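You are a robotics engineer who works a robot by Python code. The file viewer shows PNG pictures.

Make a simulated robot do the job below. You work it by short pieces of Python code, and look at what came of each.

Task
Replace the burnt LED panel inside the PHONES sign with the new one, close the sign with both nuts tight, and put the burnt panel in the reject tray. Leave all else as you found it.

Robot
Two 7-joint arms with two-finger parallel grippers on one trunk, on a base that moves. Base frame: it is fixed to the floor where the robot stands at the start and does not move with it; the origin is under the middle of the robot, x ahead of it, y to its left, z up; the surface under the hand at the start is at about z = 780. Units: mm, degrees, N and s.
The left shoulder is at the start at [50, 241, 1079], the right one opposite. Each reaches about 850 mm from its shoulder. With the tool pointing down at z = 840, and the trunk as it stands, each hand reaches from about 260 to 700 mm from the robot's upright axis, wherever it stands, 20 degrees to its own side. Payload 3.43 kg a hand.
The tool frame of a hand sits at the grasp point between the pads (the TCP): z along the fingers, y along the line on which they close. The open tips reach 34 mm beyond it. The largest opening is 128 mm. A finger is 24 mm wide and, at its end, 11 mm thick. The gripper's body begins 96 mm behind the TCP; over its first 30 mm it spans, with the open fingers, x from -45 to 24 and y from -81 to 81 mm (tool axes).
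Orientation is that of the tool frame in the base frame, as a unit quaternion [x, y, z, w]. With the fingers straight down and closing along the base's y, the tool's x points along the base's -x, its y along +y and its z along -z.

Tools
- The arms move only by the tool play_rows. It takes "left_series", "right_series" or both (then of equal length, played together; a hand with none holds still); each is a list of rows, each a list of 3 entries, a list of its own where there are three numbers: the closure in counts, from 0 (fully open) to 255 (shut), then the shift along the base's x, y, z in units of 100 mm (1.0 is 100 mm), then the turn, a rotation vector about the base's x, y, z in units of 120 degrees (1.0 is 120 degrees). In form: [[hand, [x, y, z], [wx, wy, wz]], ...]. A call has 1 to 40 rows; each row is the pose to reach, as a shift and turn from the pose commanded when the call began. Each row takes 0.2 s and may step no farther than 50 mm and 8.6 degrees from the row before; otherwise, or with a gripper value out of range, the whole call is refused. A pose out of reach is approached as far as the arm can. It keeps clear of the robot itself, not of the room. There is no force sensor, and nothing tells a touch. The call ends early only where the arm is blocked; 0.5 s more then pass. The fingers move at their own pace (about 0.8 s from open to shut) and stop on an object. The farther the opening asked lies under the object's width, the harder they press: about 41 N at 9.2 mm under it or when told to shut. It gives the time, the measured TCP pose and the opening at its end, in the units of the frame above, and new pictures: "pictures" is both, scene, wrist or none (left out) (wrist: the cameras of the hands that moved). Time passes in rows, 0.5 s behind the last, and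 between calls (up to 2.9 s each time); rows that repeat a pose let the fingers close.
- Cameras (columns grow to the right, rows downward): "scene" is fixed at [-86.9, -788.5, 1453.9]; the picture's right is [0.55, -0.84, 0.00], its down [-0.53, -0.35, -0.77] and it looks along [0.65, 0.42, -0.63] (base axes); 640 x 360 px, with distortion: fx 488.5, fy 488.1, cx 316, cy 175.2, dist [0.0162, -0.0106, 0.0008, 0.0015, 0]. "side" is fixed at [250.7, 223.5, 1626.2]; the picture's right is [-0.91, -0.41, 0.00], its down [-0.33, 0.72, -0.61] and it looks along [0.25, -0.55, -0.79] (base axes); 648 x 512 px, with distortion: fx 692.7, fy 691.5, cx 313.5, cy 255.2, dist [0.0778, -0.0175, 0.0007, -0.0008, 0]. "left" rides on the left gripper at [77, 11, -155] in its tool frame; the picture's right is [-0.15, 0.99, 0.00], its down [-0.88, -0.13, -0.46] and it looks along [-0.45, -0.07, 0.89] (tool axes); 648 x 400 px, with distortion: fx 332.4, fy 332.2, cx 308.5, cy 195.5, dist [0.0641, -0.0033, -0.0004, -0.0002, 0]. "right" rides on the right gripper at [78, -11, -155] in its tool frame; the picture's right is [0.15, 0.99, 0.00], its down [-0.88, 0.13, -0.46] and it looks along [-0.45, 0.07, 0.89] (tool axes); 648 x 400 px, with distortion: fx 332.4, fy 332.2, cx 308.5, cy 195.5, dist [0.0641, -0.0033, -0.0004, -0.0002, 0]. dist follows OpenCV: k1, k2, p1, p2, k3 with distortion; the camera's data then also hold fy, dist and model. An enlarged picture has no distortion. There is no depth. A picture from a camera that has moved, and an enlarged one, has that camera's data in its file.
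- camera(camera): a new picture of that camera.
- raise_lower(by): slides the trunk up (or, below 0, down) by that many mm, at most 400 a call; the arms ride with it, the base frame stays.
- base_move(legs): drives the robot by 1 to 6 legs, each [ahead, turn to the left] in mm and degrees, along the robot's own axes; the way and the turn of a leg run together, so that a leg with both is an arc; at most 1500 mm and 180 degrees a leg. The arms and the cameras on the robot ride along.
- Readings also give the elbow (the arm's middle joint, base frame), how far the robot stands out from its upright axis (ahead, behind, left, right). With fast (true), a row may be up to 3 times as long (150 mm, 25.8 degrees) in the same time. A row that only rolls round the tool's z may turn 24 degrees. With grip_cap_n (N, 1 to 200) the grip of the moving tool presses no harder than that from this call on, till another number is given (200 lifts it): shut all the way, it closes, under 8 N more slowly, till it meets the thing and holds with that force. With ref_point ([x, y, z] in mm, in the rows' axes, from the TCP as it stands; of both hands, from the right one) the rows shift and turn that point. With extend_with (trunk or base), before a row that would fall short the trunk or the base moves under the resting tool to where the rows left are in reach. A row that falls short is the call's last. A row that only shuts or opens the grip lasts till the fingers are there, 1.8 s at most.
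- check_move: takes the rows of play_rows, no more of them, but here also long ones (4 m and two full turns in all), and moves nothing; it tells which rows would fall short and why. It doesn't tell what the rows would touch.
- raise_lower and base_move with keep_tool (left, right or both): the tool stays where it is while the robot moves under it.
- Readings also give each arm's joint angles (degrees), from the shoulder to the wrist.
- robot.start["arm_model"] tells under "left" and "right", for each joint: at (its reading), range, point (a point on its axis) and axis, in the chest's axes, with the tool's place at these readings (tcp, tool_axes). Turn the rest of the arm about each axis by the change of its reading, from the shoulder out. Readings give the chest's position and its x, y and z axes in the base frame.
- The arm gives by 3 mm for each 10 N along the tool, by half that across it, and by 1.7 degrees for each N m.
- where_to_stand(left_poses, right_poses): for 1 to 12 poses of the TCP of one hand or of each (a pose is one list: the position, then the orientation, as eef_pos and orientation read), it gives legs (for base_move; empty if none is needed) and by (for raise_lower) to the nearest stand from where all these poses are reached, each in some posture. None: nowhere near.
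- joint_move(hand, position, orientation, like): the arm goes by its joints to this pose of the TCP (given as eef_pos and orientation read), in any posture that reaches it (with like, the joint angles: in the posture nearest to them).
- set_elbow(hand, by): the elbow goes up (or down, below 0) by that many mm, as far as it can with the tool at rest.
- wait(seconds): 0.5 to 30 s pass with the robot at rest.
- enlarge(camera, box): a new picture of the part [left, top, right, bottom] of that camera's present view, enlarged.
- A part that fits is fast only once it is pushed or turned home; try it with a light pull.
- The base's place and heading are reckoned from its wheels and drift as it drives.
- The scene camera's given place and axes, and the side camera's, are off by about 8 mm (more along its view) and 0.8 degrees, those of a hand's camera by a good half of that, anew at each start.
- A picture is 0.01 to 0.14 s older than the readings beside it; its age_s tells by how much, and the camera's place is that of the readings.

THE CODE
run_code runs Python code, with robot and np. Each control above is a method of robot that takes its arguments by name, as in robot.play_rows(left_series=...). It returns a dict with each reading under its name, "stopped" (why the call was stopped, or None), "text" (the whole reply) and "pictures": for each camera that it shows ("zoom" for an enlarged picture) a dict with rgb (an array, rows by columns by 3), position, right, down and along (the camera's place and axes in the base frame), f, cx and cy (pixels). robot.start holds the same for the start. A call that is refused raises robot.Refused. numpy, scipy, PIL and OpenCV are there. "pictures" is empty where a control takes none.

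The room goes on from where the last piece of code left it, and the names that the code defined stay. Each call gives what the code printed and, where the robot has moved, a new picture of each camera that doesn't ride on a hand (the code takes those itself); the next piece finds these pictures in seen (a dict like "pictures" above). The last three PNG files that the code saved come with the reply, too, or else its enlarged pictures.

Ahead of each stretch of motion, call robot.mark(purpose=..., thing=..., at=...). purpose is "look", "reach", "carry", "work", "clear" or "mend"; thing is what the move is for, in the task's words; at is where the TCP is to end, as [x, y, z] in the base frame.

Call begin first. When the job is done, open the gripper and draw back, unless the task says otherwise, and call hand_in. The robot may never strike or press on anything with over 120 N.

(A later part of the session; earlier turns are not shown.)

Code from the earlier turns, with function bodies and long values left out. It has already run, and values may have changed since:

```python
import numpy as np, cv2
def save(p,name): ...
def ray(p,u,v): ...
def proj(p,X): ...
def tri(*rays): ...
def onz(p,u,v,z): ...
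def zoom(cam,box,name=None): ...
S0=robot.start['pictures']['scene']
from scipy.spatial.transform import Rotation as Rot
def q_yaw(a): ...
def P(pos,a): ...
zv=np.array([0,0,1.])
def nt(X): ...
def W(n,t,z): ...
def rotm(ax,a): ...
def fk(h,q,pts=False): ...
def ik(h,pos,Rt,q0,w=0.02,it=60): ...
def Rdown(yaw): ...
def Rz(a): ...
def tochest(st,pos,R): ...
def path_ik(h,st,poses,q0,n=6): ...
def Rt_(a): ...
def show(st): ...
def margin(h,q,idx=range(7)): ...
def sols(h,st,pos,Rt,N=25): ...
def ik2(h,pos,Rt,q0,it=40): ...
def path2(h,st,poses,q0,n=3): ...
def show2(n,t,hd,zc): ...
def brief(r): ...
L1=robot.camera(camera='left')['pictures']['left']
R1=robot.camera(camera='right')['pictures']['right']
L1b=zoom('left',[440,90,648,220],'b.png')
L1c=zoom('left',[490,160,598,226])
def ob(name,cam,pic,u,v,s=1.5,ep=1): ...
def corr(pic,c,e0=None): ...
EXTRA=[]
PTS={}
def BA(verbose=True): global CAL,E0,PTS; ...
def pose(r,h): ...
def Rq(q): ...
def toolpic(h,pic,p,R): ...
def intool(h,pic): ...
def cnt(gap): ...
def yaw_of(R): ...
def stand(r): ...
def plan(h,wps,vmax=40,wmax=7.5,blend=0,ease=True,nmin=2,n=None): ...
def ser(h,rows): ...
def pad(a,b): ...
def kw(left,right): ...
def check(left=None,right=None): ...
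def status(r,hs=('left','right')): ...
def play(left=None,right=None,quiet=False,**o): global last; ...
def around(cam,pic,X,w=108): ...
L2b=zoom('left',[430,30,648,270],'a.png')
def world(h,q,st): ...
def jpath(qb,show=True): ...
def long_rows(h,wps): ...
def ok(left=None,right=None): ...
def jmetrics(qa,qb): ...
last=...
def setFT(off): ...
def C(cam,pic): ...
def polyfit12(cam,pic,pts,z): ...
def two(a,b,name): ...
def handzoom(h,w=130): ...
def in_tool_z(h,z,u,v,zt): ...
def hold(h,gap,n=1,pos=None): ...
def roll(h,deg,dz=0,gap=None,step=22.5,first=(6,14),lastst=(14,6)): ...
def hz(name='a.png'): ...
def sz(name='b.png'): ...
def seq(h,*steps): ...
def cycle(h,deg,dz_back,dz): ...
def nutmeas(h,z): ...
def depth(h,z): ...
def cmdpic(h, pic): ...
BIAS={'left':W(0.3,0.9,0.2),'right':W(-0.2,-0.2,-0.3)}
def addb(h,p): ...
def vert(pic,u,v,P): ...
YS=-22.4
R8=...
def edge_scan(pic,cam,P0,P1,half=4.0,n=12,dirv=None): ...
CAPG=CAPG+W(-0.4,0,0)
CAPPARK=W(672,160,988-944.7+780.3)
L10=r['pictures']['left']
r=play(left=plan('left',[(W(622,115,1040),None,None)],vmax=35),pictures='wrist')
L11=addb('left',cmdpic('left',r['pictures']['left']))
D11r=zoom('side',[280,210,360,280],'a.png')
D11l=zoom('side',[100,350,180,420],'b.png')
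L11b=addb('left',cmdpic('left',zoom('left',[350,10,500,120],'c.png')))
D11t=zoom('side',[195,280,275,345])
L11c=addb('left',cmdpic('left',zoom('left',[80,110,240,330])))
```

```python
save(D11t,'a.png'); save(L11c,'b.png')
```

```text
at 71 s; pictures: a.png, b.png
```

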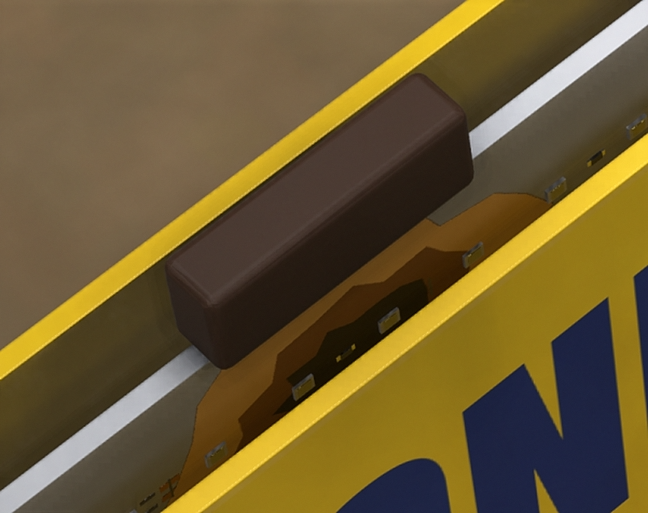

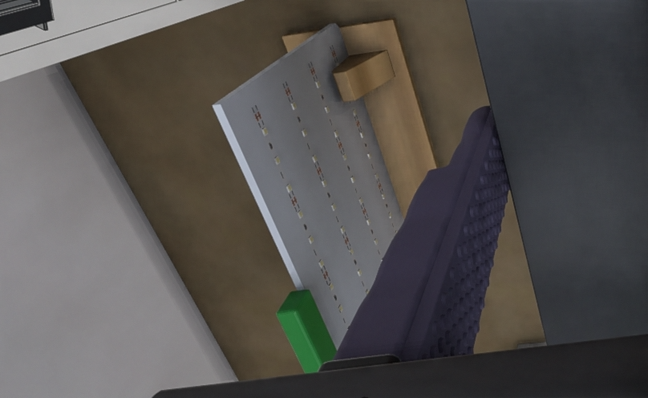

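```python
ob('oldtab','side',D11t,315,188); ob('oldtab','left',L11b,329,190)
ob('panTR','left',L11c,219,104)
ob('studR','side',D11r,350,91); ob('studL','side',D11l,202,158)
EXTRA.append(lambda P:list((P['studR']-P['nutR'])[:2]/0.15)+list((P['studL']-P['nutL'])[:2]/0.15))
ob('tabRF','left',L1c,224,203); ob('tabRF','left',L2b,524,354); ob('tabRF','left',L11c,297,310)
ob('tabLF','left',L1c,450,141); ob('tabLF','left',L2b,590,281)
ob('tabLB','left',L1c,451,179); ob('tabLB','left',L2b,605,286)
ob('tabRB','left',L1c,224,244); ob('tabRB','left',L2b,538,358); ob('tabRB','left',L11c,277,315)
ob('panBL','left',L1b,412,106); ob('panBL','left',L2b,529,46)
BA()
def onplane(pic,u,v,P0,nrm):
    o,d=ray(pic,u,v); return o+d*((P0-o)@nrm)/(d@nrm)
SN=Rz(YS)@[1,0,0]; STv=Rz(YS)@[0,1,0]; SC=(PTS['nutL']+PTS['nutR'])/2; SC[2]=0
def sg(X): X=np.array(X)-SC; return np.array([X@SN,X@STv,X[2]])
def SW(a,b,z): return SC+a*SN+b*STv+z*zv
c=C('side',D11r); cl=C('side',D11l); ct=C('side',D11t)
post=[sg(onz(c,u,v,972.1)) for u,v in [(205,110),(415,277),(285,51),(497,215)]]; print('postR',post)
print('postL',[sg(onz(cl,u,v,972.1)) for u,v in [(183,69),(387,293),(74,150),(277,379)]])
tin=(post[0][1]+post[1][1])/2
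print('at inner face',[sg(onplane(c,u,v,SW(0,tin,0),STv)) for u,v in [(221,223),(236,236),(253,244),(286,271),(297,285),(313,297),(329,306),(362,333),(374,347),(390,361)]])
print('panel top on mid plane',[sg(onplane(p,u,v,SC,SN)) for p,u,v in [(c,305,291),(c,100,440),(cl,600,52),(ct,620,35),(ct,60,458)]])
print('oldtab',sg(PTS['oldtab']),[sg(onz(ct,u,v,PTS['oldtab'][2])) for u,v in [(468,112),(418,73),(210,303),(165,264)]])
print('tab bottom',sg(onplane(ct,222,369,SW(-6,0,0),SN)))
```

```text
cost 54.9 E0 [ 1.61 -0.54 -0.18]
scene [ 3.78 -7.21 16.61  0.08 -0.65  0.44]
side [-8.16  1.52 -7.89  0.36  0.31  0.89]
left [ -1.75  -4.72 -11.45   0.24   0.34   0.25]
right [-1.64  0.77  7.03 -0.02  0.21 -0.45]
boardBL [ 720.49 -216.47  783.08] nt [749.12  69.19 783.08] sd [1.14 1.23 2.05]
boardBR [ 585.46 -614.87  782.03] nt [ 773.16 -350.78  782.03] sd [1.93 1.85 2.41]
botBL [603.76  -8.62 777.1 ] nt [563.02 218.18 777.1 ] sd [1.27 1.17 3.47]
botBR [ 486.29 -295.66  775.41] nt [561.64 -91.97 775.41] sd [0.91 0.71 1.98]
botFL [557.15  11.22 779.51] nt [512.38 219.11 779.51] sd [0.6  0.61 1.5 ]
capBL [608.52  -6.97 975.23] nt [566.82 221.49 975.23] sd [0.55 0.5  0.87]
capBR [ 489.   -296.8   975.33] nt [564.57 -92.   975.33] sd [0.46 0.45 0.86]
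capFL [555.89  14.68 975.24] nt [509.91 221.85 975.24] sd [0.58 0.51 0.88]
capFR [ 436.32 -275.12  975.31] nt [507.61 -91.64 975.31] sd [0.44 0.45 0.84]
footL [585.87  13.11 785.15] nt [538.3  231.62 785.15] sd [0.54 0.53 1.45]
footR [ 458.82 -294.68  781.19] nt [ 535.8  -101.35  781.19] sd [0.75 0.64 2.78]
nutL [577.66  -6.75 992.08] nt [538.13 210.13 992.08] sd [0.56 0.52 0.9 ]
nutR [ 467.11 -275.03  992.2 ] nt [536.12 -80.02 992.2 ] sd [0.43 0.44 0.86]
oldtab [ 521.85 -140.45  964.82] nt [536.46  65.27 964.82] sd [0.52 0.68 1.25]
panBL [880.16  50.2  793.08] nt [797.27 376.26 793.08] sd [2.71 1.24 3.9 ]
panTL [881.66  50.84 936.08] nt [798.42 377.41 936.08] sd [2.11 1.43 1.71]
panTR [ 779.25 -197.41  936.16] nt [796.46 108.88 936.16] sd [1.23 0.79 1.65]
sscrew [803.63 -62.79 787.6 ] nt [768.63 242.83 787.6 ] sd [1.22 0.79 1.79]
studL [577.64  -6.77 989.79] nt [538.12 210.11 989.79] sd [0.58 0.53 1.34]
studR [ 467.1  -275.03  990.32] nt [536.11 -80.03 990.32] sd [0.44 0.46 1.1 ]
tabFR [ 216.59 -613.09  781.88] nt [ 430.48 -487.31  781.88] sd [1.58 2.55 2.31]
tabLB [846.58 -53.26 954.17] nt [804.88 267.75 954.17] sd [1.86 0.93 2.02]
tabLF [836.25 -49.94 955.38] nt [794.06 266.97 955.38] sd [1.8  0.91 2.  ]
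tabRB [826.26 -97.81 956.89] nt [802.74 218.83 956.89] sd [1.51 0.85 1.72]
tabRF [815.65 -94.06 957.8 ] nt [791.5  218.34 957.8 ] sd [1.52 0.82 1.72]
big [('boardBL', 'side', array([3.4, 1.4])), ('tabFR', 'right', array([2.3, 0. ])), ('footR', 'right', array([-0.1,  2.1]))]
postR [array([  25.23, -135.51,  972.1 ]), array([ -25.48, -135.39,  972.1 ]), array([  25.26, -154.54,  972.1 ]), array([ -25.69, -154.61,  972.1 ])]
postL [array([ 24.88, 135.76, 972.1 ]), array([-25.82, 135.69, 972.1 ]), array([ 24.77, 154.81, 972.1 ]), array([-25.93, 154.73, 972.1 ])]
at inner face [array([  21.77, -135.45,  944.67]), array([  17.99, -135.45,  944.41]), array([  13.7 , -135.45,  946.  ]), array([   5.48, -135.45,  945.86]), array([   2.76, -135.45,  944.42]), array([  -1.2 , -135.45,  944.66]), array([  -5.13, -135.45,  945.74]), array([ -13.2 , -135.45,  945.6 ]), array([ -16.14, -135.45,  944.4 ]), array([ -20.03, -135.45,  944.09])]
panel top on mid plane [array([   0.  , -134.69,  945.92]), array([  0.  , -86.63, 948.03]), array([ -0.  ,  83.59, 944.41]), array([ -0.  , -58.82, 944.87]), array([ -0.  ,  50.7 , 946.18])]
oldtab [ -0.66   0.21 964.82] [array([ -5.98, -24.54, 964.82]), array([  4.56, -23.84, 964.82]), array([ -5.26,  24.19, 964.82]), array([  4.51,  24.61, 964.82])]
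tab bottom [ -6.    24.86 948.52]
at 71 s; pictures: none, as the robot has not moved
```

```python
CAPPARK=W(672,160,988-944.9+780.0)
rl=plan('left',[(W(672,160,960),None,None),(CAPPARK+[0,0,12],None,None),(CAPPARK,None,None)],vmax=[35,35,10],blend=0.8)
o,t=ok(left=rl); print(t)
r=play(left=rl,pictures='wrist'); L12=r['pictures']['left']
robot.mark(purpose='clear',thing='top cap of the sign',at=[float(x) for x in CAPPARK])
r=play(left=hold('left',74),pictures='wrist'); L13=r['pictures']['left']; two(L12,L13,'a.png')
```

```text
every row is in reach
left t 73.5 nt [671.89 160.8  824.4 ] yaw 67.7 err nt [-0.11  0.8   1.3 ] rot [ 0.25 -0.03  0.13] gap 57.4 q [81, 44, -106, 89, -97, 68, -31] chest z 1217.8
left t 74.3 nt [672.13 160.47 823.9 ] yaw 67.7 err nt [0.13 0.47 0.8 ] rot [ 0.25 -0.03  0.13] gap 73.2 q [81, 44, -106, 89, -97, 68, -31] chest z 1217.7
at 74 s; pictures: scene, side, a.png
```

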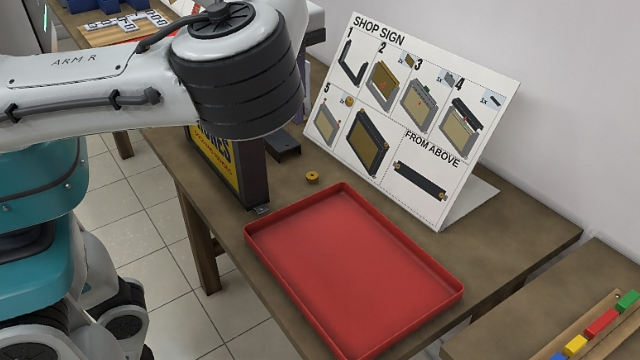

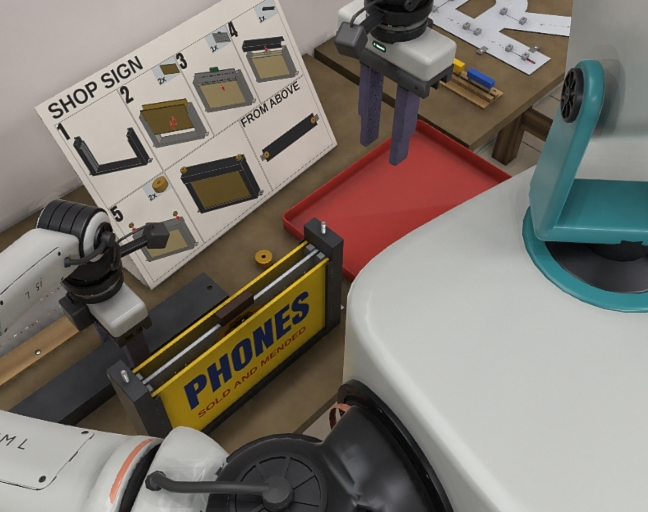

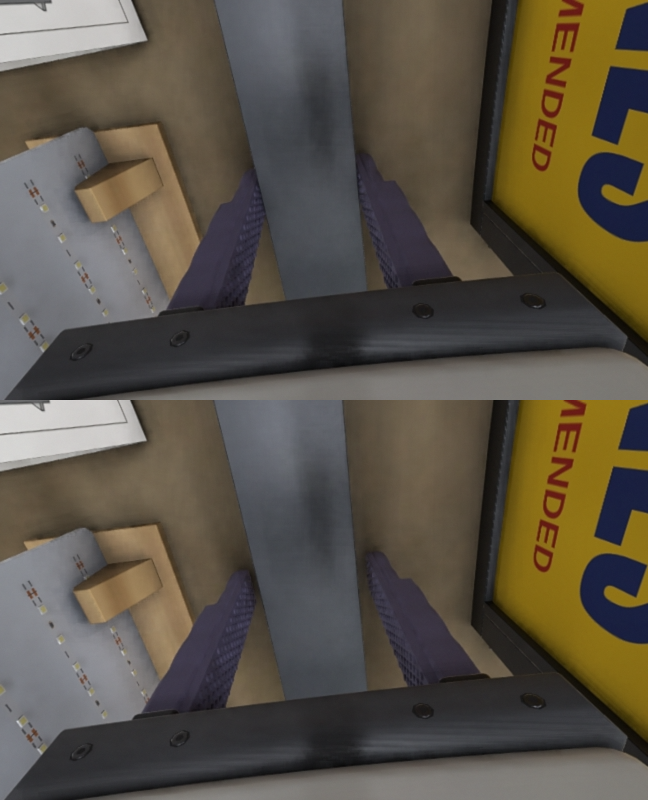

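```python
CAPPARK=CAPPARK+[0,0,0.2]
NT=W(798.5,243,0)-BIAS['left']*[1,1,0]
OT=SW(0,0,0)-BIAS['right']*[1,1,0]
robot.mark(purpose='reach',thing='burnt LED panel and new LED panel',at=[float(x) for x in OT+[0,0,983]])
rl=plan('left',[(W(672,160,875),None,None),(W(715,195,1015),None,50),(NT+[0,0,1012],None,34)],vmax=[25,40,35],blend=0.9)
rr=plan('right',[(SW(0,-70,1050),None,None),(OT+[0,0,1018],None,30)],vmax=[28,25],blend=0.9)
rr=hold('right',None,3)+rr
print(len(rl),len(rr),[nt(x[1]) for x in rl])
o,t=ok(left=rl,right=rr); print(t)
if o:
    r=play(left=rl,right=rr,pictures='wrist')
    L14=addb('left',cmdpic('left',r['pictures']['left'])); R14=addb('right',cmdpic('right',r['pictures']['right'])); two(L14,R14,'a.png')
    L14a=addb('left',cmdpic('left',zoom('left',[230,90,390,220],'b.png'))); R14a=addb('right',cmdpic('right',zoom('right',[230,80,390,210],'c.png')))
```

```text
11 15 [array([672.  , 160.  , 835.32]), array([672.26, 160.21, 857.8 ]), array([676.06, 163.3 , 884.07]), array([684.31, 170.02, 915.09]), array([694.46, 178.28, 948.13]), array([704.61, 186.54, 981.17]), array([ 719.33,  196.71, 1005.  ]), array([ 741.47,  209.97, 1013.91]), array([ 768.45,  225.26, 1013.07]), array([ 788.73,  236.74, 1012.34]), array([ 798.2,  242.1, 1012. ])]
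every row is in reach
left t 78.0 nt [ 797.63  242.78 1014.6 ] yaw 67.4 err nt [-0.57  0.68  2.6 ] rot [-0.13 -0.19 -0.19] gap 34.2 q [97, 40, -97, 58, -84, 90, -62] chest z 1217.4
right t 78.0 nt [ 537.59   63.94 1017.6 ] yaw -112.6 err nt [ 0.27 -1.32 -0.4 ] rot [ 0.19 -0.13 -0.19] gap 35.0 q [99, -10, -92, 80, -81, 88, -12] chest z 1217.4
at 78 s; pictures: scene, side, a.png, b.png, c.png
```

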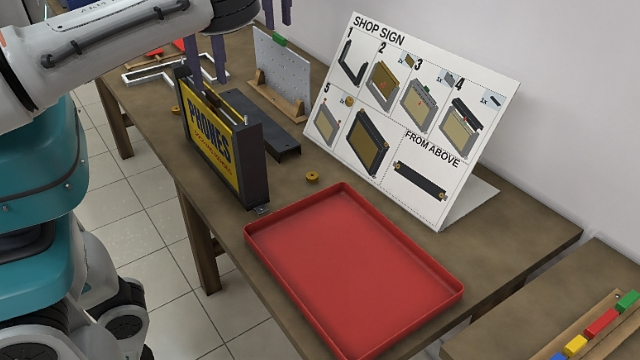

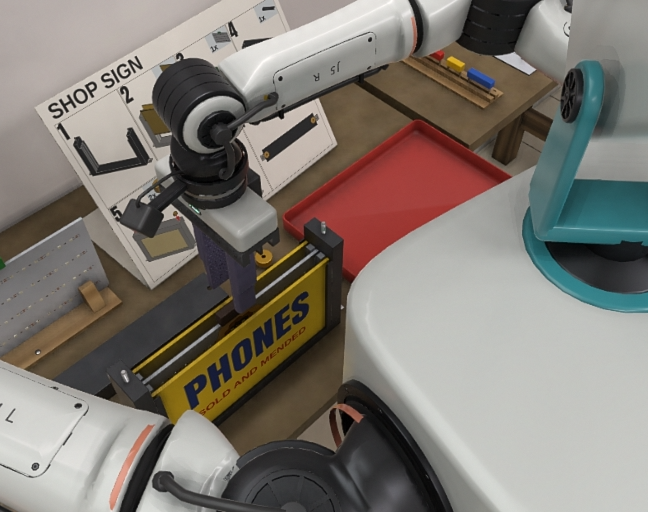

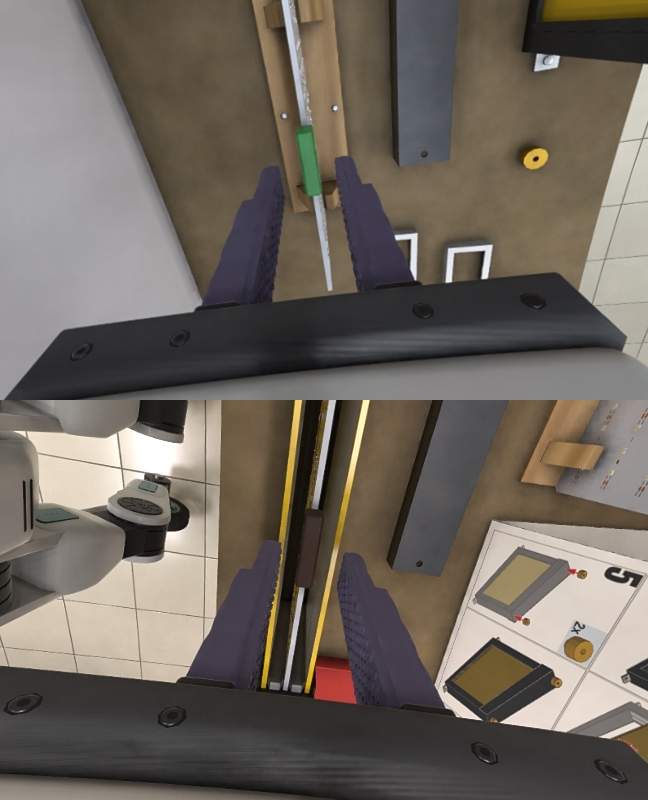

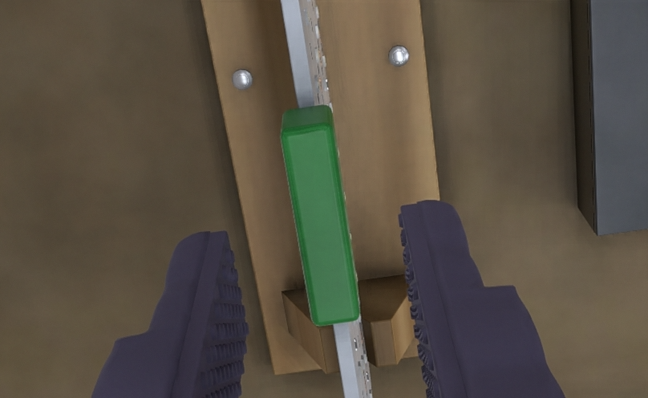

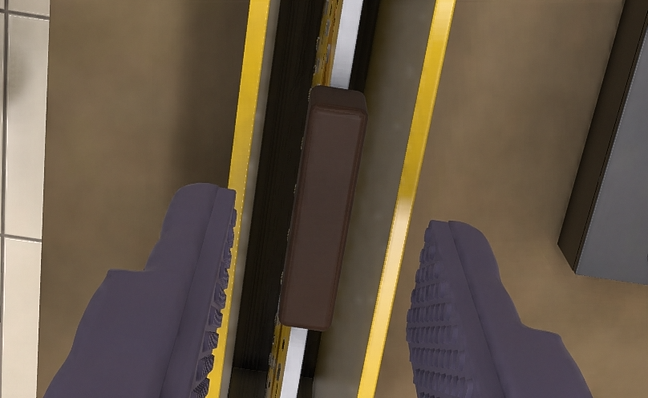

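```python
L14b=addb('left',cmdpic('left',zoom('left',[280,235,388,302],'a.png')))
L14c=addb('left',cmdpic('left',zoom('left',[240,0,348,67],'b.png')))
R14b=addb('right',cmdpic('right',zoom('right',[235,240,343,307],'c.png')))
cl=C('left',L14a); cr=C('right',R14a)
print('new tab',[nt(onz(cl,u,v,956.5)) for u,v in [(281,132),(334,124),(313,326),(360,320)]])
print('old tab',[sg(onz(cr,u,v,965)) for u,v in [(308,107),(367,113),(279,324),(331,331)]])
print('sscrew',proj(cl,PTS['sscrew']))
```

```text
new tab [array([803.46, 218.58, 956.5 ]), array([791.75, 218.62, 956.5 ]), array([804.01, 266.77, 956.5 ]), array([792.65, 266.95, 956.5 ])]
old tab [array([ -6.94,  24.66, 965.  ]), array([  4.75,  25.28, 965.  ]), array([ -6.14, -23.14, 965.  ]), array([  5.34, -23.07, 965.  ])]
sscrew [[395.14  50.61]]
at 78 s; pictures: a.png, b.png, c.png
```

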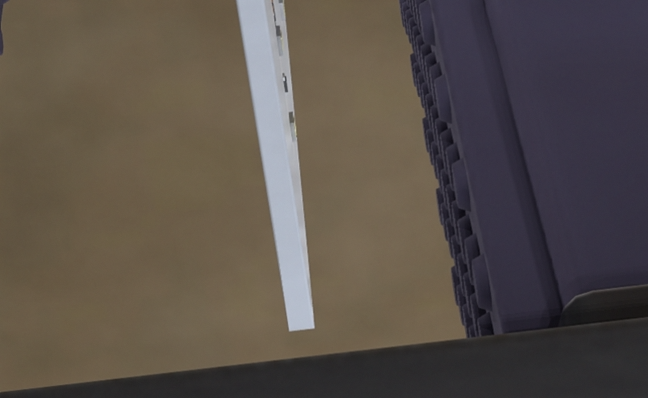

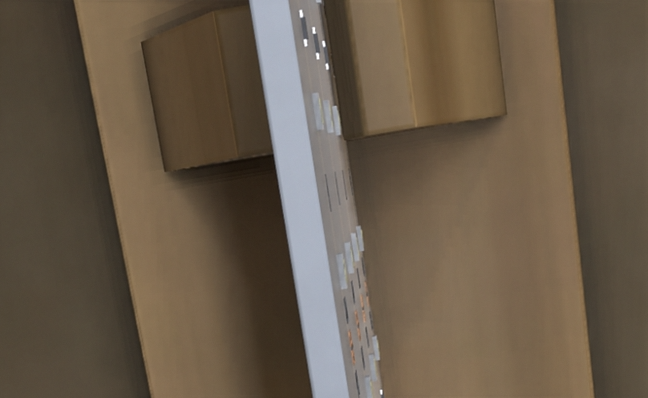

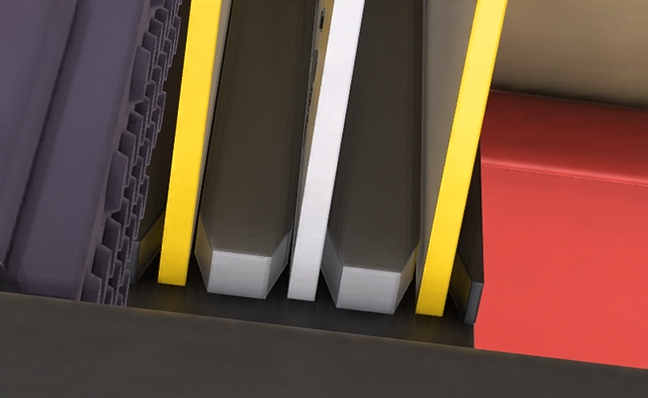

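```python
for z in (935,936,937.5): print(z,nt(onz(C('left',L14b),301,330,z)),nt(onz(C('left',L14c),271,0,z)),nt(onz(C('left',L14c),329,398,z)))
print('old end',sg(onz(C('right',R14b),302,300,944.5)),[sg(onz(C('right',R14b),u,v,945.8)) for u,v in [(207,292),(264,298),(336,307),(394,313)]])
OT=OT+SN*(-0.5)+STv*0.5
robot.mark(purpose='reach',thing='burnt LED panel',at=[float(x) for x in OT+[0,0,983]])
r=play(right=plan('right',[(OT+[0,0,983],None,26)],vmax=15))
r=play(right=hold('right',0),pictures='wrist')
R15=r['pictures']['right']; R15a=zoom('right',[230,100,390,260],'a.png'); D15=zoom('side',[180,260,288,350],'b.png')
```

```text
935 [799.21 379.3  935.  ] [797.4  141.56 935.  ] [798.12 180.45 935.  ]
936 [799.16 378.36 936.  ] [797.36 141.62 936.  ] [798.08 180.35 936.  ]
937.5 [799.08 376.97 937.5 ] [797.3  141.71 937.5 ] [798.01 180.2  937.5 ]
old end [  -0.37 -134.51  944.5 ] [array([ -14.29, -133.89,  945.8 ]), array([  -5.96, -133.76,  945.8 ]), array([   4.64, -133.86,  945.8 ]), array([  13.19, -133.71,  945.8 ])]
right t 79.2 nt [537.22  64.33 984.1 ] yaw -112.6 err nt [ 0.39 -1.43  1.1 ] rot [ 0.16  0.03 -0.19] gap 26.2 q [96, -10, -95, 81, -84, 85, -11] chest z 1217.4
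right t 80.0 nt [537.39  64.18 984.3 ] yaw -112.6 err nt [ 0.56 -1.58  1.3 ] rot [ 0.19 -0.13 -0.19] gap 11.4 q [96, -10, -95, 81, -84, 85, -11] chest z 1217.4
at 80 s; pictures: scene, side, a.png, b.png
```

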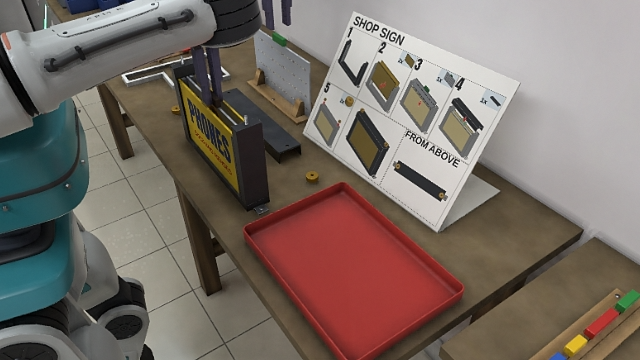

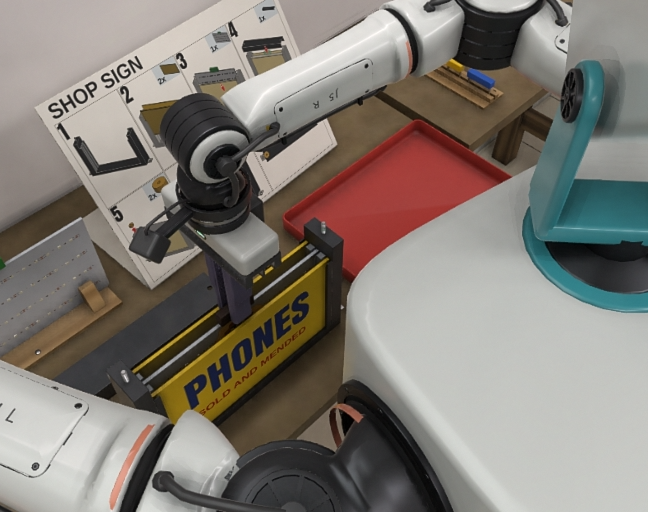

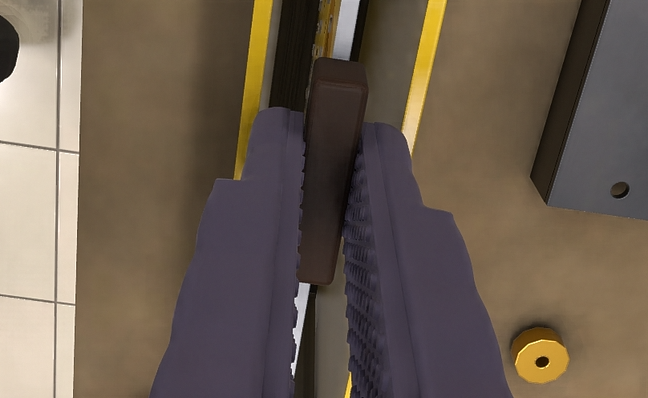

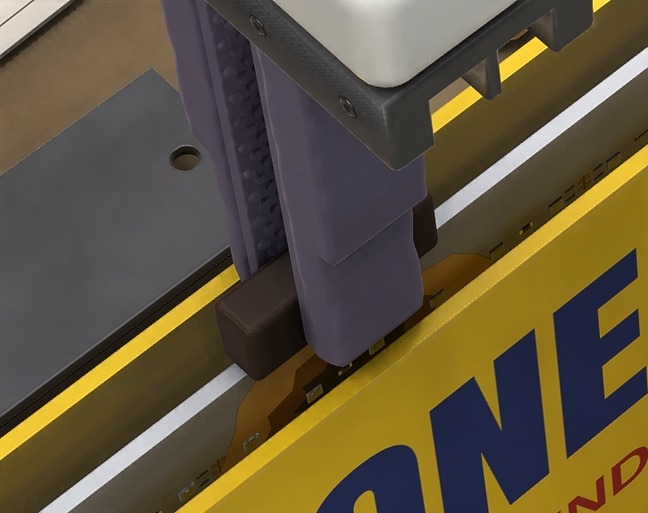

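```python
robot.mark(purpose='work',thing='burnt LED panel',at=[float(x) for x in OT+[0,0,1190]])
rr=plan('right',[(OT+[0,0,1000],None,None),(OT+[0,0,1190],None,None)],vmax=[9,24])
o,t=ok(right=rr); print(t)
if o:
    r=play(right=rr,pictures='wrist'); R16=r['pictures']['right']; save(R16,'a.png')
    S16=zoom('scene',[130,0,330,180],'b.png'); D16=zoom('side',[60,60,360,420],'c.png')
for z in (797,802):
    print(z,[nt(onz(C('right',R1),u,v,z)) for u,v in [(232,111),(426,107),(412,225),(248,231)]])
    print(z,[nt(onz(C('right',R8),u,v,z)) for u,v in [(244,40),(452,76)]],[nt(onz(C('left',L1),u,v,z)) for u,v in [(194,42),(258,180),(98,232),(6,114)]])
    print(z,[nt(onz(C('scene',S0),u,v,z)) for u,v in [(241,227),(343,180),(466,288)]])
```

```text
every row is in reach
right t 82.8 nt [ 536.12   65.18 1191.2 ] yaw -112.6 err nt [-0.71 -0.58  1.2 ] rot [ 0.16  0.03 -0.19] gap 11.4 q [117, -12, -82, 66, -66, 102, -19] chest z 1215.8
797 [array([ 459.68, -479.33,  797.  ]), array([ 470.2 , -145.86,  797.  ]), array([ 708.74, -147.17,  797.  ]), array([ 706.81, -485.  ,  797.  ])]
797 [array([ 464.99, -149.44,  797.  ]), array([ 705.41, -152.5 ,  797.  ])] [array([ 468.62, -149.93,  797.  ]), array([ 708.85, -153.63,  797.  ]), array([ 704.29, -487.92,  797.  ]), array([ 466.19, -481.31,  797.  ])]
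797 [array([ 473.3 , -136.35,  797.  ]), array([ 711.08, -138.11,  797.  ]), array([ 707.64, -473.57,  797.  ])]
802 [array([ 458.59, -478.14,  802.  ]), array([ 469.02, -147.53,  802.  ]), array([ 705.51, -148.83,  802.  ]), array([ 703.6 , -483.75,  802.  ])]
802 [array([ 465.81, -149.1 ,  802.  ]), array([ 703.32, -152.13,  802.  ])] [array([ 468.93, -148.44,  802.  ]), array([ 707.02, -152.1 ,  802.  ]), array([ 702.5 , -483.41,  802.  ]), array([ 466.52, -476.86,  802.  ])]
802 [array([ 471.42, -141.07,  802.  ]), array([ 707.38, -142.82,  802.  ]), array([ 703.96, -475.71,  802.  ])]
at 83 s; pictures: scene, side, a.png, b.png, c.png
```

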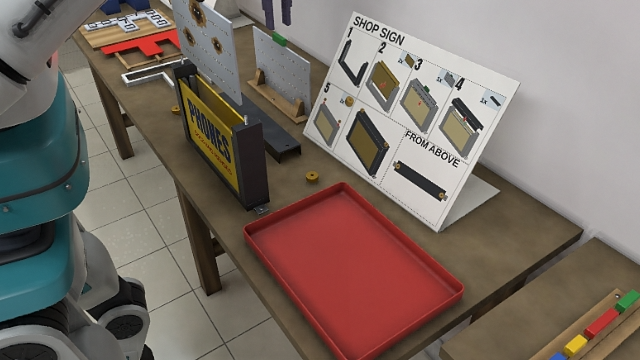

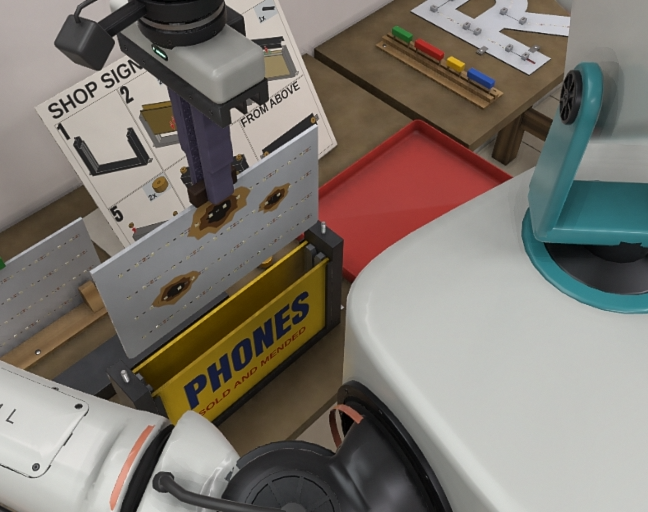

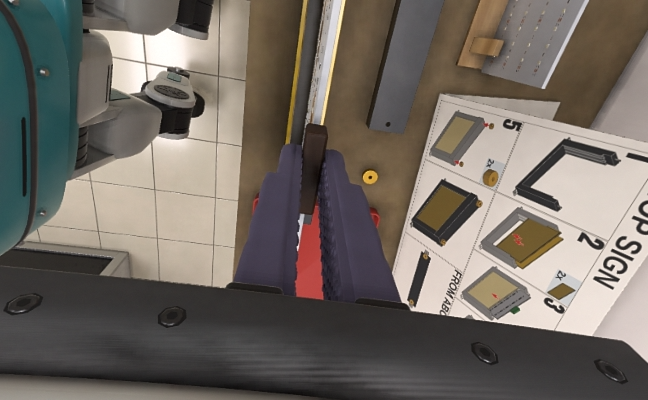

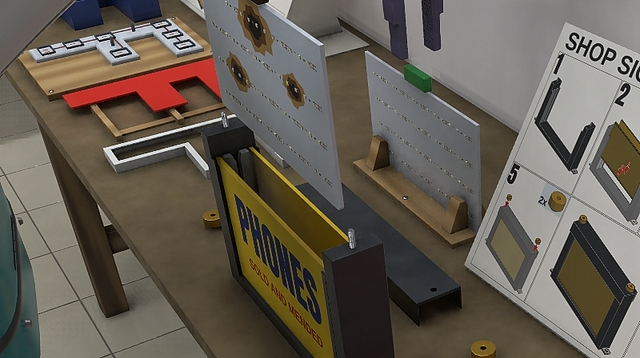

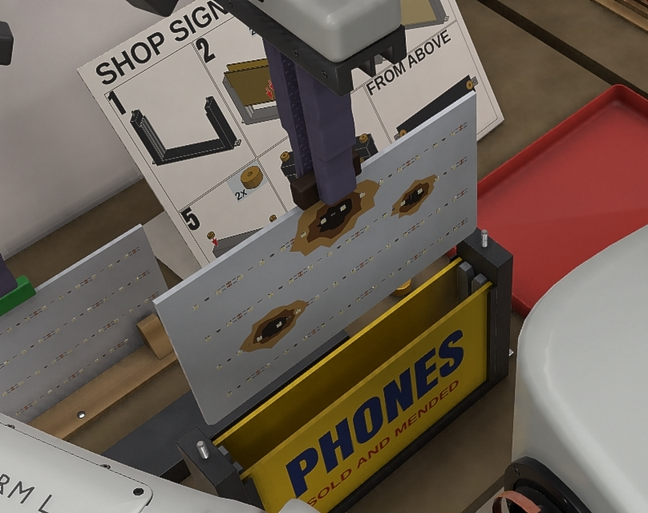

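```python
D16b=zoom('side',[100,310,180,375],'a.png'); D16c=zoom('side',[280,195,360,260],'b.png')
print([sg(onplane(C('side',D16),u,v,SW(-2.5,0,0),SN)) for u,v in [(155,302),(476,93),(212,428),(472,236)]])
PL=186.0
def Rtilt(phi,yaw=YS-90): return Rot.from_rotvec(-STv*np.radians(phi)).as_matrix()@Rdown(yaw)
def byedge(n,t,z,phi):
    R=Rtilt(phi); return W(n,t,z)-PL*R[:,2],R
def trayrows(phi,zend=800):
    w=[byedge(565,-100,1006,10),byedge(620,-245,1003,28),byedge(675,-312,900,phi-10),byedge(684,-314,zend,phi)]
    return plan('right',[(p,R,None) for p,R in w],vmax=38,wmax=5,blend=0.8)
for phi in (45,50,55,60,65,70):
    rows=trayrows(phi); p,R=rows[-1][1:]
    ext=[(rows[-1][0],p+W(-8,0,-20)*k,R) for k in range(1,int((PL*np.cos(np.radians(phi))-20)/20)+1)]
    print(phi,len(rows),nt(p),nt(ext[-1][1]),ok(right=rows+ext)[1][:260])
```

```text
[array([  -2.5 ,  135.3 , 1155.94]), array([  -2.5 , -132.84, 1153.91]), array([  -2.5 ,  133.48, 1001.37]), array([  -2.5 , -128.05, 1000.11])]
45 17 [ 552.48 -313.08  931.52] [ 512.48 -313.08  831.52] every row is in reach
50 17 [ 541.52 -313.01  919.56] [ 509.52 -313.01  839.56] every row is in reach
55 17 [ 531.64 -312.94  906.69] [ 499.64 -312.94  826.69] right hand would fall short: row 15 (row 15: joint 5 at its end (1 is at the shoulder); short by 7.0 mm and 1.0 degrees; another posture of the arm reaches the last pose; with extend_with the robot looks for a place from which the rows are in reach)
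60 18 [ 522.92 -312.88  893.  ] [ 498.92 -312.88  833.  ] right hand would fall short: row 13, 14 (row 13: joint 4 at its end (1 is at the shoulder); short by 7.0 mm and 1.0 degrees; another posture of the arm reaches the last pose; with extend_with the robot looks for a place from which the rows are in reach)
65 19 [ 515.43 -312.82  878.61] [ 499.43 -312.82  838.61] right hand would fall short: row 13, 14, 15, 16, 17, 18, 19, 20, 21 (row 13: joint 4 at its end (1 is at the shoulder); short by 26.0 mm and 4.0 degrees; another posture of the arm reaches the last pose; with extend_with the robot looks for a place from which 
70 20 [ 509.22 -312.78  863.62] [ 493.22 -312.78  823.62] right hand would fall short: row 13, 14, 15, 16, 17, 18, 19, 20, 21, 22 (row 13: joint 4 at its end (1 is at the shoulder); short by 28.0 mm and 5.0 degrees; another posture of the arm reaches the last pose; with extend_with the robot looks for a place from wh
at 83 s; pictures: scene, side, a.png, b.png
```

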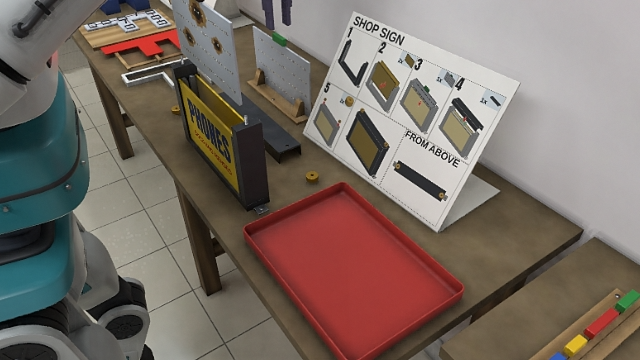

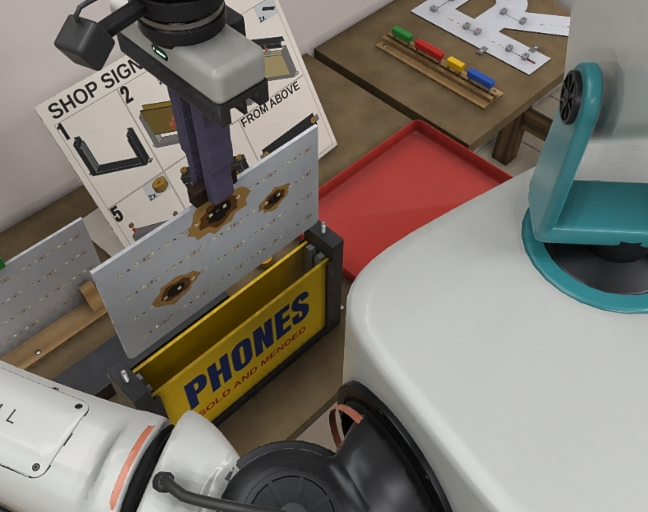

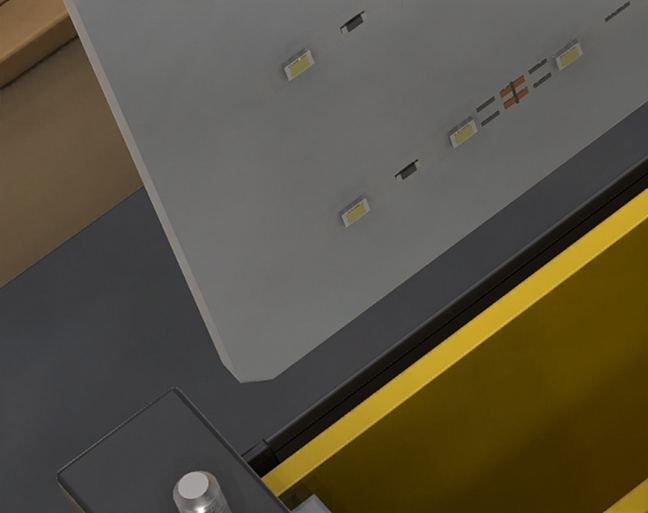

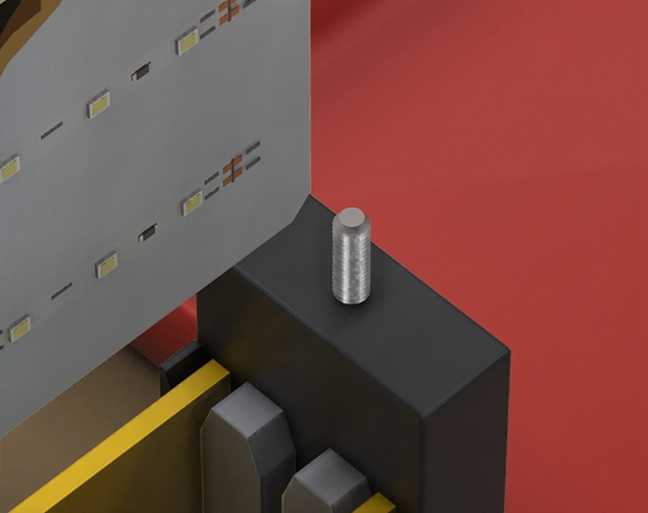

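```python
print([sg(onplane(C('side',p),u,v,SW(-2.0,0,0),SN)) for p,u,v in [(D16b,240,381),(D16b,273,379),(D16c,311,193),(D16c,293,221)]])
PL=189.0
def trayrows(phi,zend=795,t_=-314):
    w=[byedge(560,-100,1003,8),byedge(605,-245,1001,20),byedge(672,t_,880,38),byedge(684,t_,zend+15,48),byedge(684,t_,zend,phi)]
    return plan('right',[(p,R,None) for p,R in w],vmax=38,wmax=5,blend=0.8)
for phi in (50,55,60,65,70):
    rows=trayrows(phi); p,R=rows[-1][1:]
    ext=[(rows[-1][0],p+W(-8,0,-20)*k,R) for k in range(1,int((PL*np.cos(np.radians(phi))-20)/20)+1)]
    print(phi,len(rows),nt(p),nt(ext[-1][1]),ok(right=rows+ext)[1][:200])
st=stand(last)
for name,q,e,el in path2('right',st,[(str(i),x[1],x[2]) for i,x in enumerate(trayrows(55))],last['right_joint angles'],n=1): print(name,np.round(q),round(e,1),np.round(el))
```

```text
[array([  -2.  ,  134.77, 1006.85]), array([  -2.  ,  130.73, 1002.38]), array([  -2.  , -134.39, 1006.2 ]), array([  -2.  , -130.58, 1002.8 ])]
50 18 [ 539.22 -312.99  916.49] [ 499.22 -312.99  816.49] right hand would fall short: row 17 (row 17: joint 5 at its end (1 is at the shoulder); short by 5.0 mm and 0.0 degrees; another posture of the arm reaches the last pose; with extend_with the robot lo
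55 18 [ 529.18 -312.92  903.41] [ 497.18 -312.92  823.41] right hand would fall short: row 16 (row 16: joint 5 at its end (1 is at the shoulder); short by 7.0 mm and 1.0 degrees; another posture of the arm reaches the last pose; with extend_with the robot lo
60 19 [ 520.33 -312.86  889.5 ] [ 496.33 -312.86  829.5 ] right hand would fall short: row 16 (row 16: joint 5 at its end (1 is at the shoulder); short by 6.0 mm and 1.0 degrees; another posture of the arm reaches the last pose; with extend_with the robot lo
65 20 [ 512.71 -312.8   874.87] [ 496.71 -312.8   834.87] right hand would fall short: row 16 (row 16: joint 5 at its end (1 is at the shoulder); short by 6.0 mm and 1.0 degrees; another posture of the arm reaches the last pose; with extend_with the robot lo
70 21 [ 506.4  -312.76  859.64] [ 490.4  -312.76  819.64] right hand would fall short: row 16 (row 16: joint 5 at its end (1 is at the shoulder); short by 6.0 mm and 1.0 degrees; another posture of the arm reaches the last pose; with extend_with the robot lo
0 [122.  -7. -88.  71. -60.  97. -20.] 0.0 [ 309. -181.  161.]
1 [125.  -0. -92.  80. -58.  93. -21.] 0.0 [ 305. -220.  176.]
2 [127.   7. -95.  87. -58.  91. -22.] 0.0 [ 299. -258.  185.]
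3 [129.  14. -97.  93. -58.  89. -24.] 0.0 [ 290. -295.  189.]
4 [130.  20. -98.  98. -60.  88. -25.] 0.0 [ 280. -330.  189.]
5 [ 131.   27. -100.  104.  -63.   86.  -27.] 0.0 [ 267. -366.  184.]
6 [ 131.   34. -101.  109.  -67.   85.  -29.] 0.0 [ 253. -400.  174.]
7 [ 131.   41. -102.  112.  -71.   84.  -32.] 0.0 [ 237. -432.  159.]
8 [ 130.   48. -103.  117.  -76.   82.  -34.] 0.0 [ 223. -458.  139.]
9 [ 127.   54. -104.  123.  -85.   78.  -33.] 0.0 [ 214. -479.  115.]
10 [ 122.   59. -106.  128.  -95.   74.  -31.] 0.0 [ 204. -496.   89.]
11 [ 116.   64. -107.  132. -106.   69.  -29.] 0.0 [ 191. -511.   62.]
12 [ 109.   68. -109.  134. -119.   64.  -27.] 0.0 [ 178. -522.   36.]
13 [ 100.   71. -110.  136. -134.   59.  -22.] 0.0 [ 168. -528.   13.]
14 [  88.   72. -110.  137. -151.   56.  -15.] 0.0 [ 162. -531.  -10.]
15 [  70.   73. -101.  137. -164.   54.   -9.] 21.1 [ 150. -533.  -40.]
16 [  47.   74.  -84.  137. -164.   54.   -8.] 77.5 [ 128. -534.  -70.]
17 [  24.   72.  -62.  137. -164.   54.  -13.] 94.6 [ 103. -531.  -98.]
at 83 s; pictures: scene, side
```

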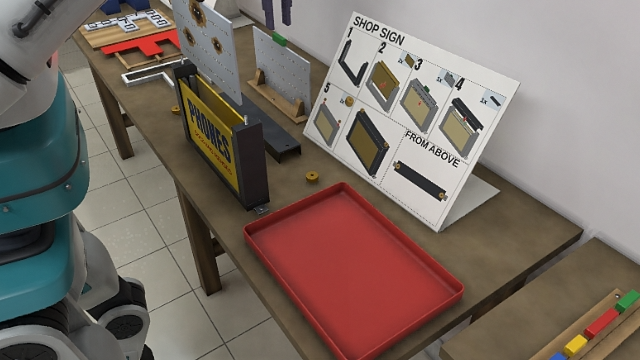

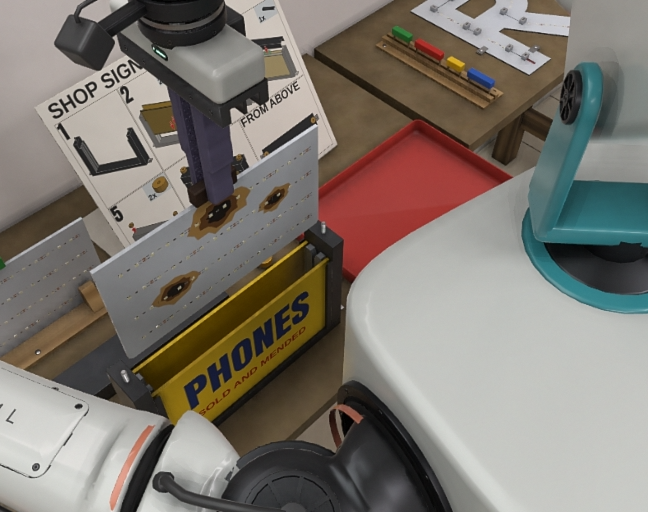

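```python
PL=187.4; PHI=45
RT=Rtilt(PHI); zt=RT[:,2]; uu=np.cross(zt,STv); uu*=np.sign(uu[2]); print(nt(zt),nt(uu))
TT=-314; BE=W(683,TT,784.5)
def layTCP(th,d,gap):
    a=np.radians(th); c=BE+169.5*(-np.cos(a)*SN+np.sin(a)*zv)+5.7*(-np.sin(a)*SN-np.cos(a)*zv)
    return c+d*zt+gap/2*uu-34*zt
w=[byedge(560,-100,1003,8),byedge(610,-245,1001,22),byedge(672,TT,880,40),byedge(683,TT,797,PHI)]
rr=plan('right',[(p,R,None) for p,R in w],vmax=[38,38,35,25],wmax=5,blend=0.8)
g=rr[-1][0]
ext=[(g,layTCP(45,16,11.4),RT)]+[(g,layTCP(th,d,50),RT) for th,d in [(38.5,19),(30,22),(20,24),(11,24)]]+[(g,layTCP(11,24,50)-25*SN,RT),(g,layTCP(11,24,50)-35*SN+40*zv,RT)]
print([nt(x[1]) for x in [rr[-1]]+ext])
print(ok(right=rr+ext)[1][:300])
NT=W(798.15,242.6,0)-BIAS['left']*[1,1,0]
rl=plan('left',[(NT+[0,0,975.5],Rdown(67.57),26)],n=5)
o,t=ok(left=rl,right=rr); print(t)
robot.mark(purpose='carry',thing='burnt LED panel',at=[float(x) for x in layTCP(45,16,11.4)])
if o:
    r=play(left=hold('left',None,len(rr)-5)+rl,right=rr,pictures='wrist'); R17=r['pictures']['right']; save(R17,'a.png')
    S17=zoom('scene',[220,150,480,360],'b.png'); L17a=zoom('left',[230,110,390,250],'c.png')
```

```text
[ 0.71 -0.   -0.71] [ 0.71 -0.    0.71]
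[array([ 550.49, -313.07,  929.51]), array([ 550.42, -313.07,  917.08]), array([ 553.87, -313.1 ,  913.84]), array([ 542.55, -313.02,  890.48]), array([ 532.38, -312.95,  861.86]), array([ 526.14, -312.9 ,  836.  ]), array([ 501.14, -312.73,  836.  ]), array([ 491.14, -312.66,  876.  ])]
every row is in reach
every row is in reach
left t 87.4 nt [798.04 243.37 976.6 ] yaw 67.4 err nt [0.19 1.67 1.1 ] rot [-0.06 -0.09 -0.16] gap 26.3 q [94, 41, -99, 58, -84, 86, -62] chest z 1214.4
right t 87.4 nt [ 550.21 -312.98  929.1 ] yaw -112.5 err nt [-0.28  0.1  -0.41] rot [ 0.14  0.1  -0.13] gap 11.4 q [78, 70, -105, 134, -157, 55, -14] chest z 1214.4
at 87 s; pictures: scene, side, a.png, b.png, c.png
```

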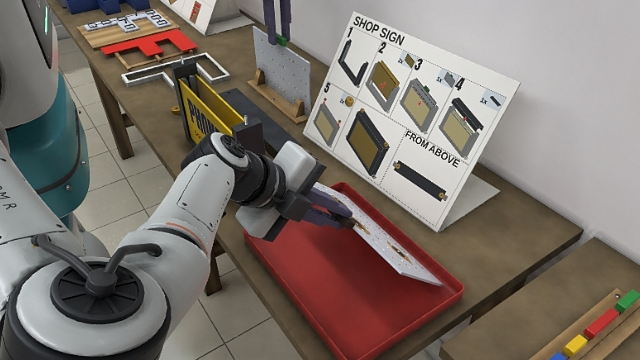

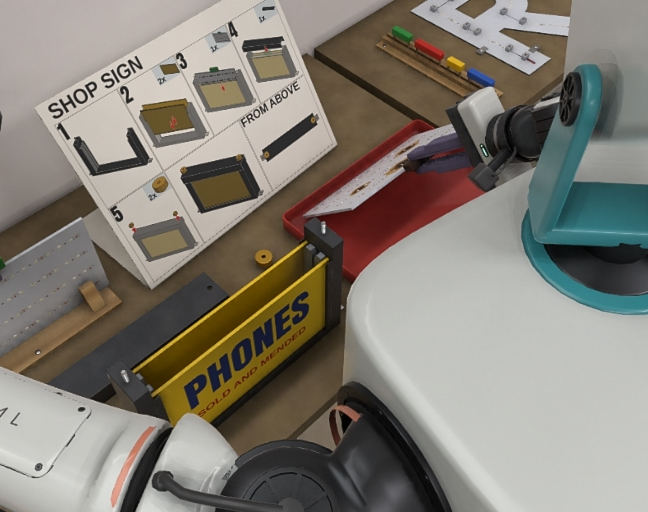

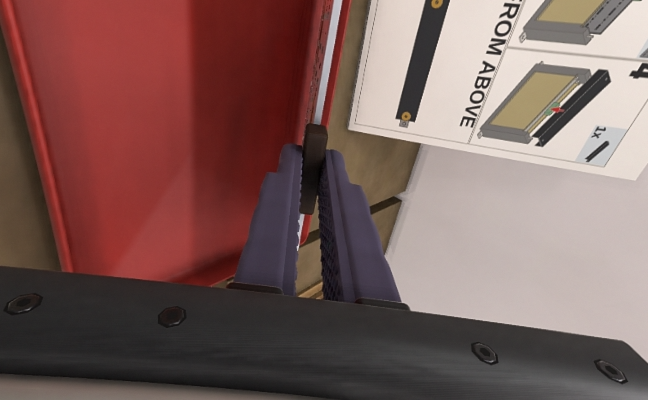

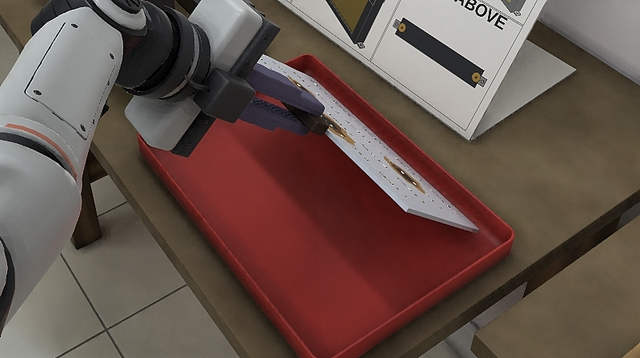

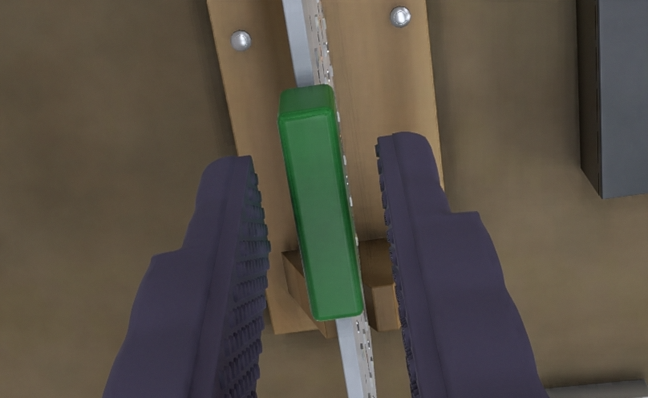

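```python
r=play(right=plan('right',[(layTCP(45,16,11.4),None,None)],n=3))
rows=[(cnt(gp),layTCP(th,d,gp),RT) for th,d,gp in [(42.8,17,24),(40.6,18,37),(38.5,19,50),(38.5,19,50)]]
r=play(right=rows,pictures='wrist'); R18=r['pictures']['right']; save(R18,'a.png'); S18=zoom('scene',[260,170,480,330],'b.png')
```

```text
right t 88.2 nt [ 551.63 -311.97  917.5 ] yaw -112.6 err nt [1.21 1.1  0.42] rot [ 0.12 -0.19 -0.17] gap 11.4 q [76, 70, -105, 133, -160, 54, -12] chest z 1214.5
right t 89.1 nt [ 554.   -312.74  913.3 ] yaw -112.5 err nt [ 0.12  0.36 -0.54] rot [-0.1   0.21 -0.06] gap 50.3 q [76, 69, -105, 132, -160, 54, -12] chest z 1214.4
at 89 s; pictures: scene, side, a.png, b.png
```

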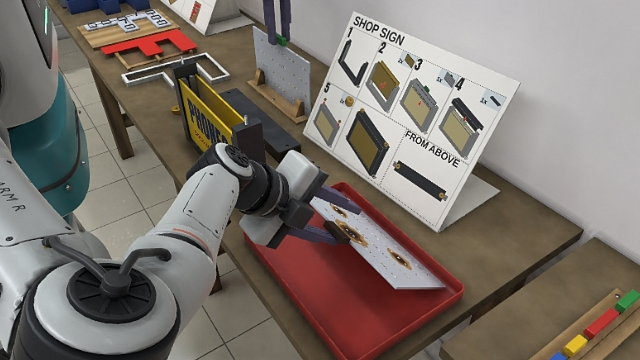

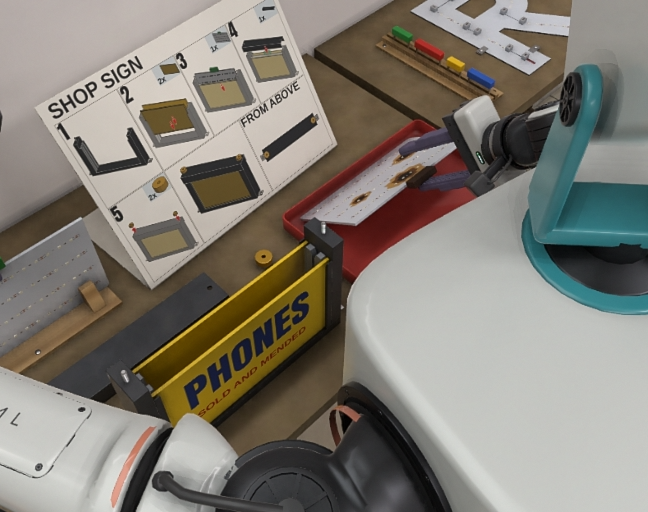

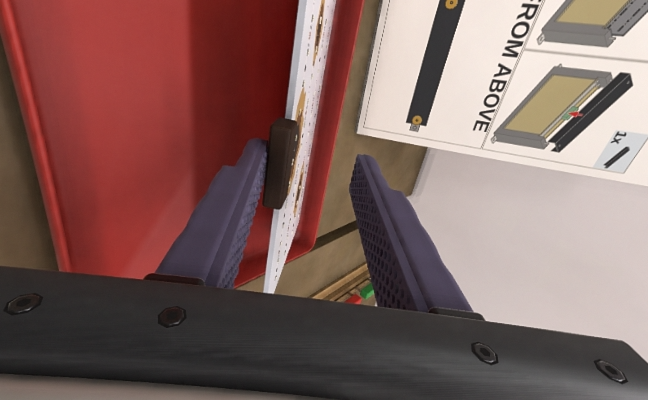

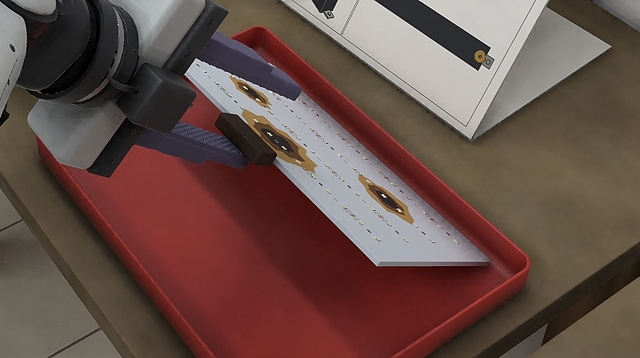

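```python
w=[(layTCP(th,d,50),RT,None) for th,d in [(33,23),(27,26),(20,27),(12,27)]]
rr=plan('right',w,vmax=14)
print(nt(rr[-1][1]), nt(rr[-1][1]+34*zt-36*uu))
o,t=ok(right=rr); print(t)
if o:
    r=play(right=rr,pictures='wrist'); R19=r['pictures']['right']; save(R19,'a.png'); S19=zoom('scene',[240,170,480,360],'b.png')
```

```text
[ 528.75 -312.92  836.79] [ 527.34 -312.91  787.3 ]
every row is in reach
right t 92.2 nt [ 528.52 -312.14  838.1 ] yaw -112.2 err nt [-0.24  0.78  1.31] rot [0.1  0.02 0.2 ] gap 50.4 q [-15, 18, -2, 126, -164, 64, -88] chest z 1216.6
at 92 s; pictures: scene, side, a.png, b.png
```

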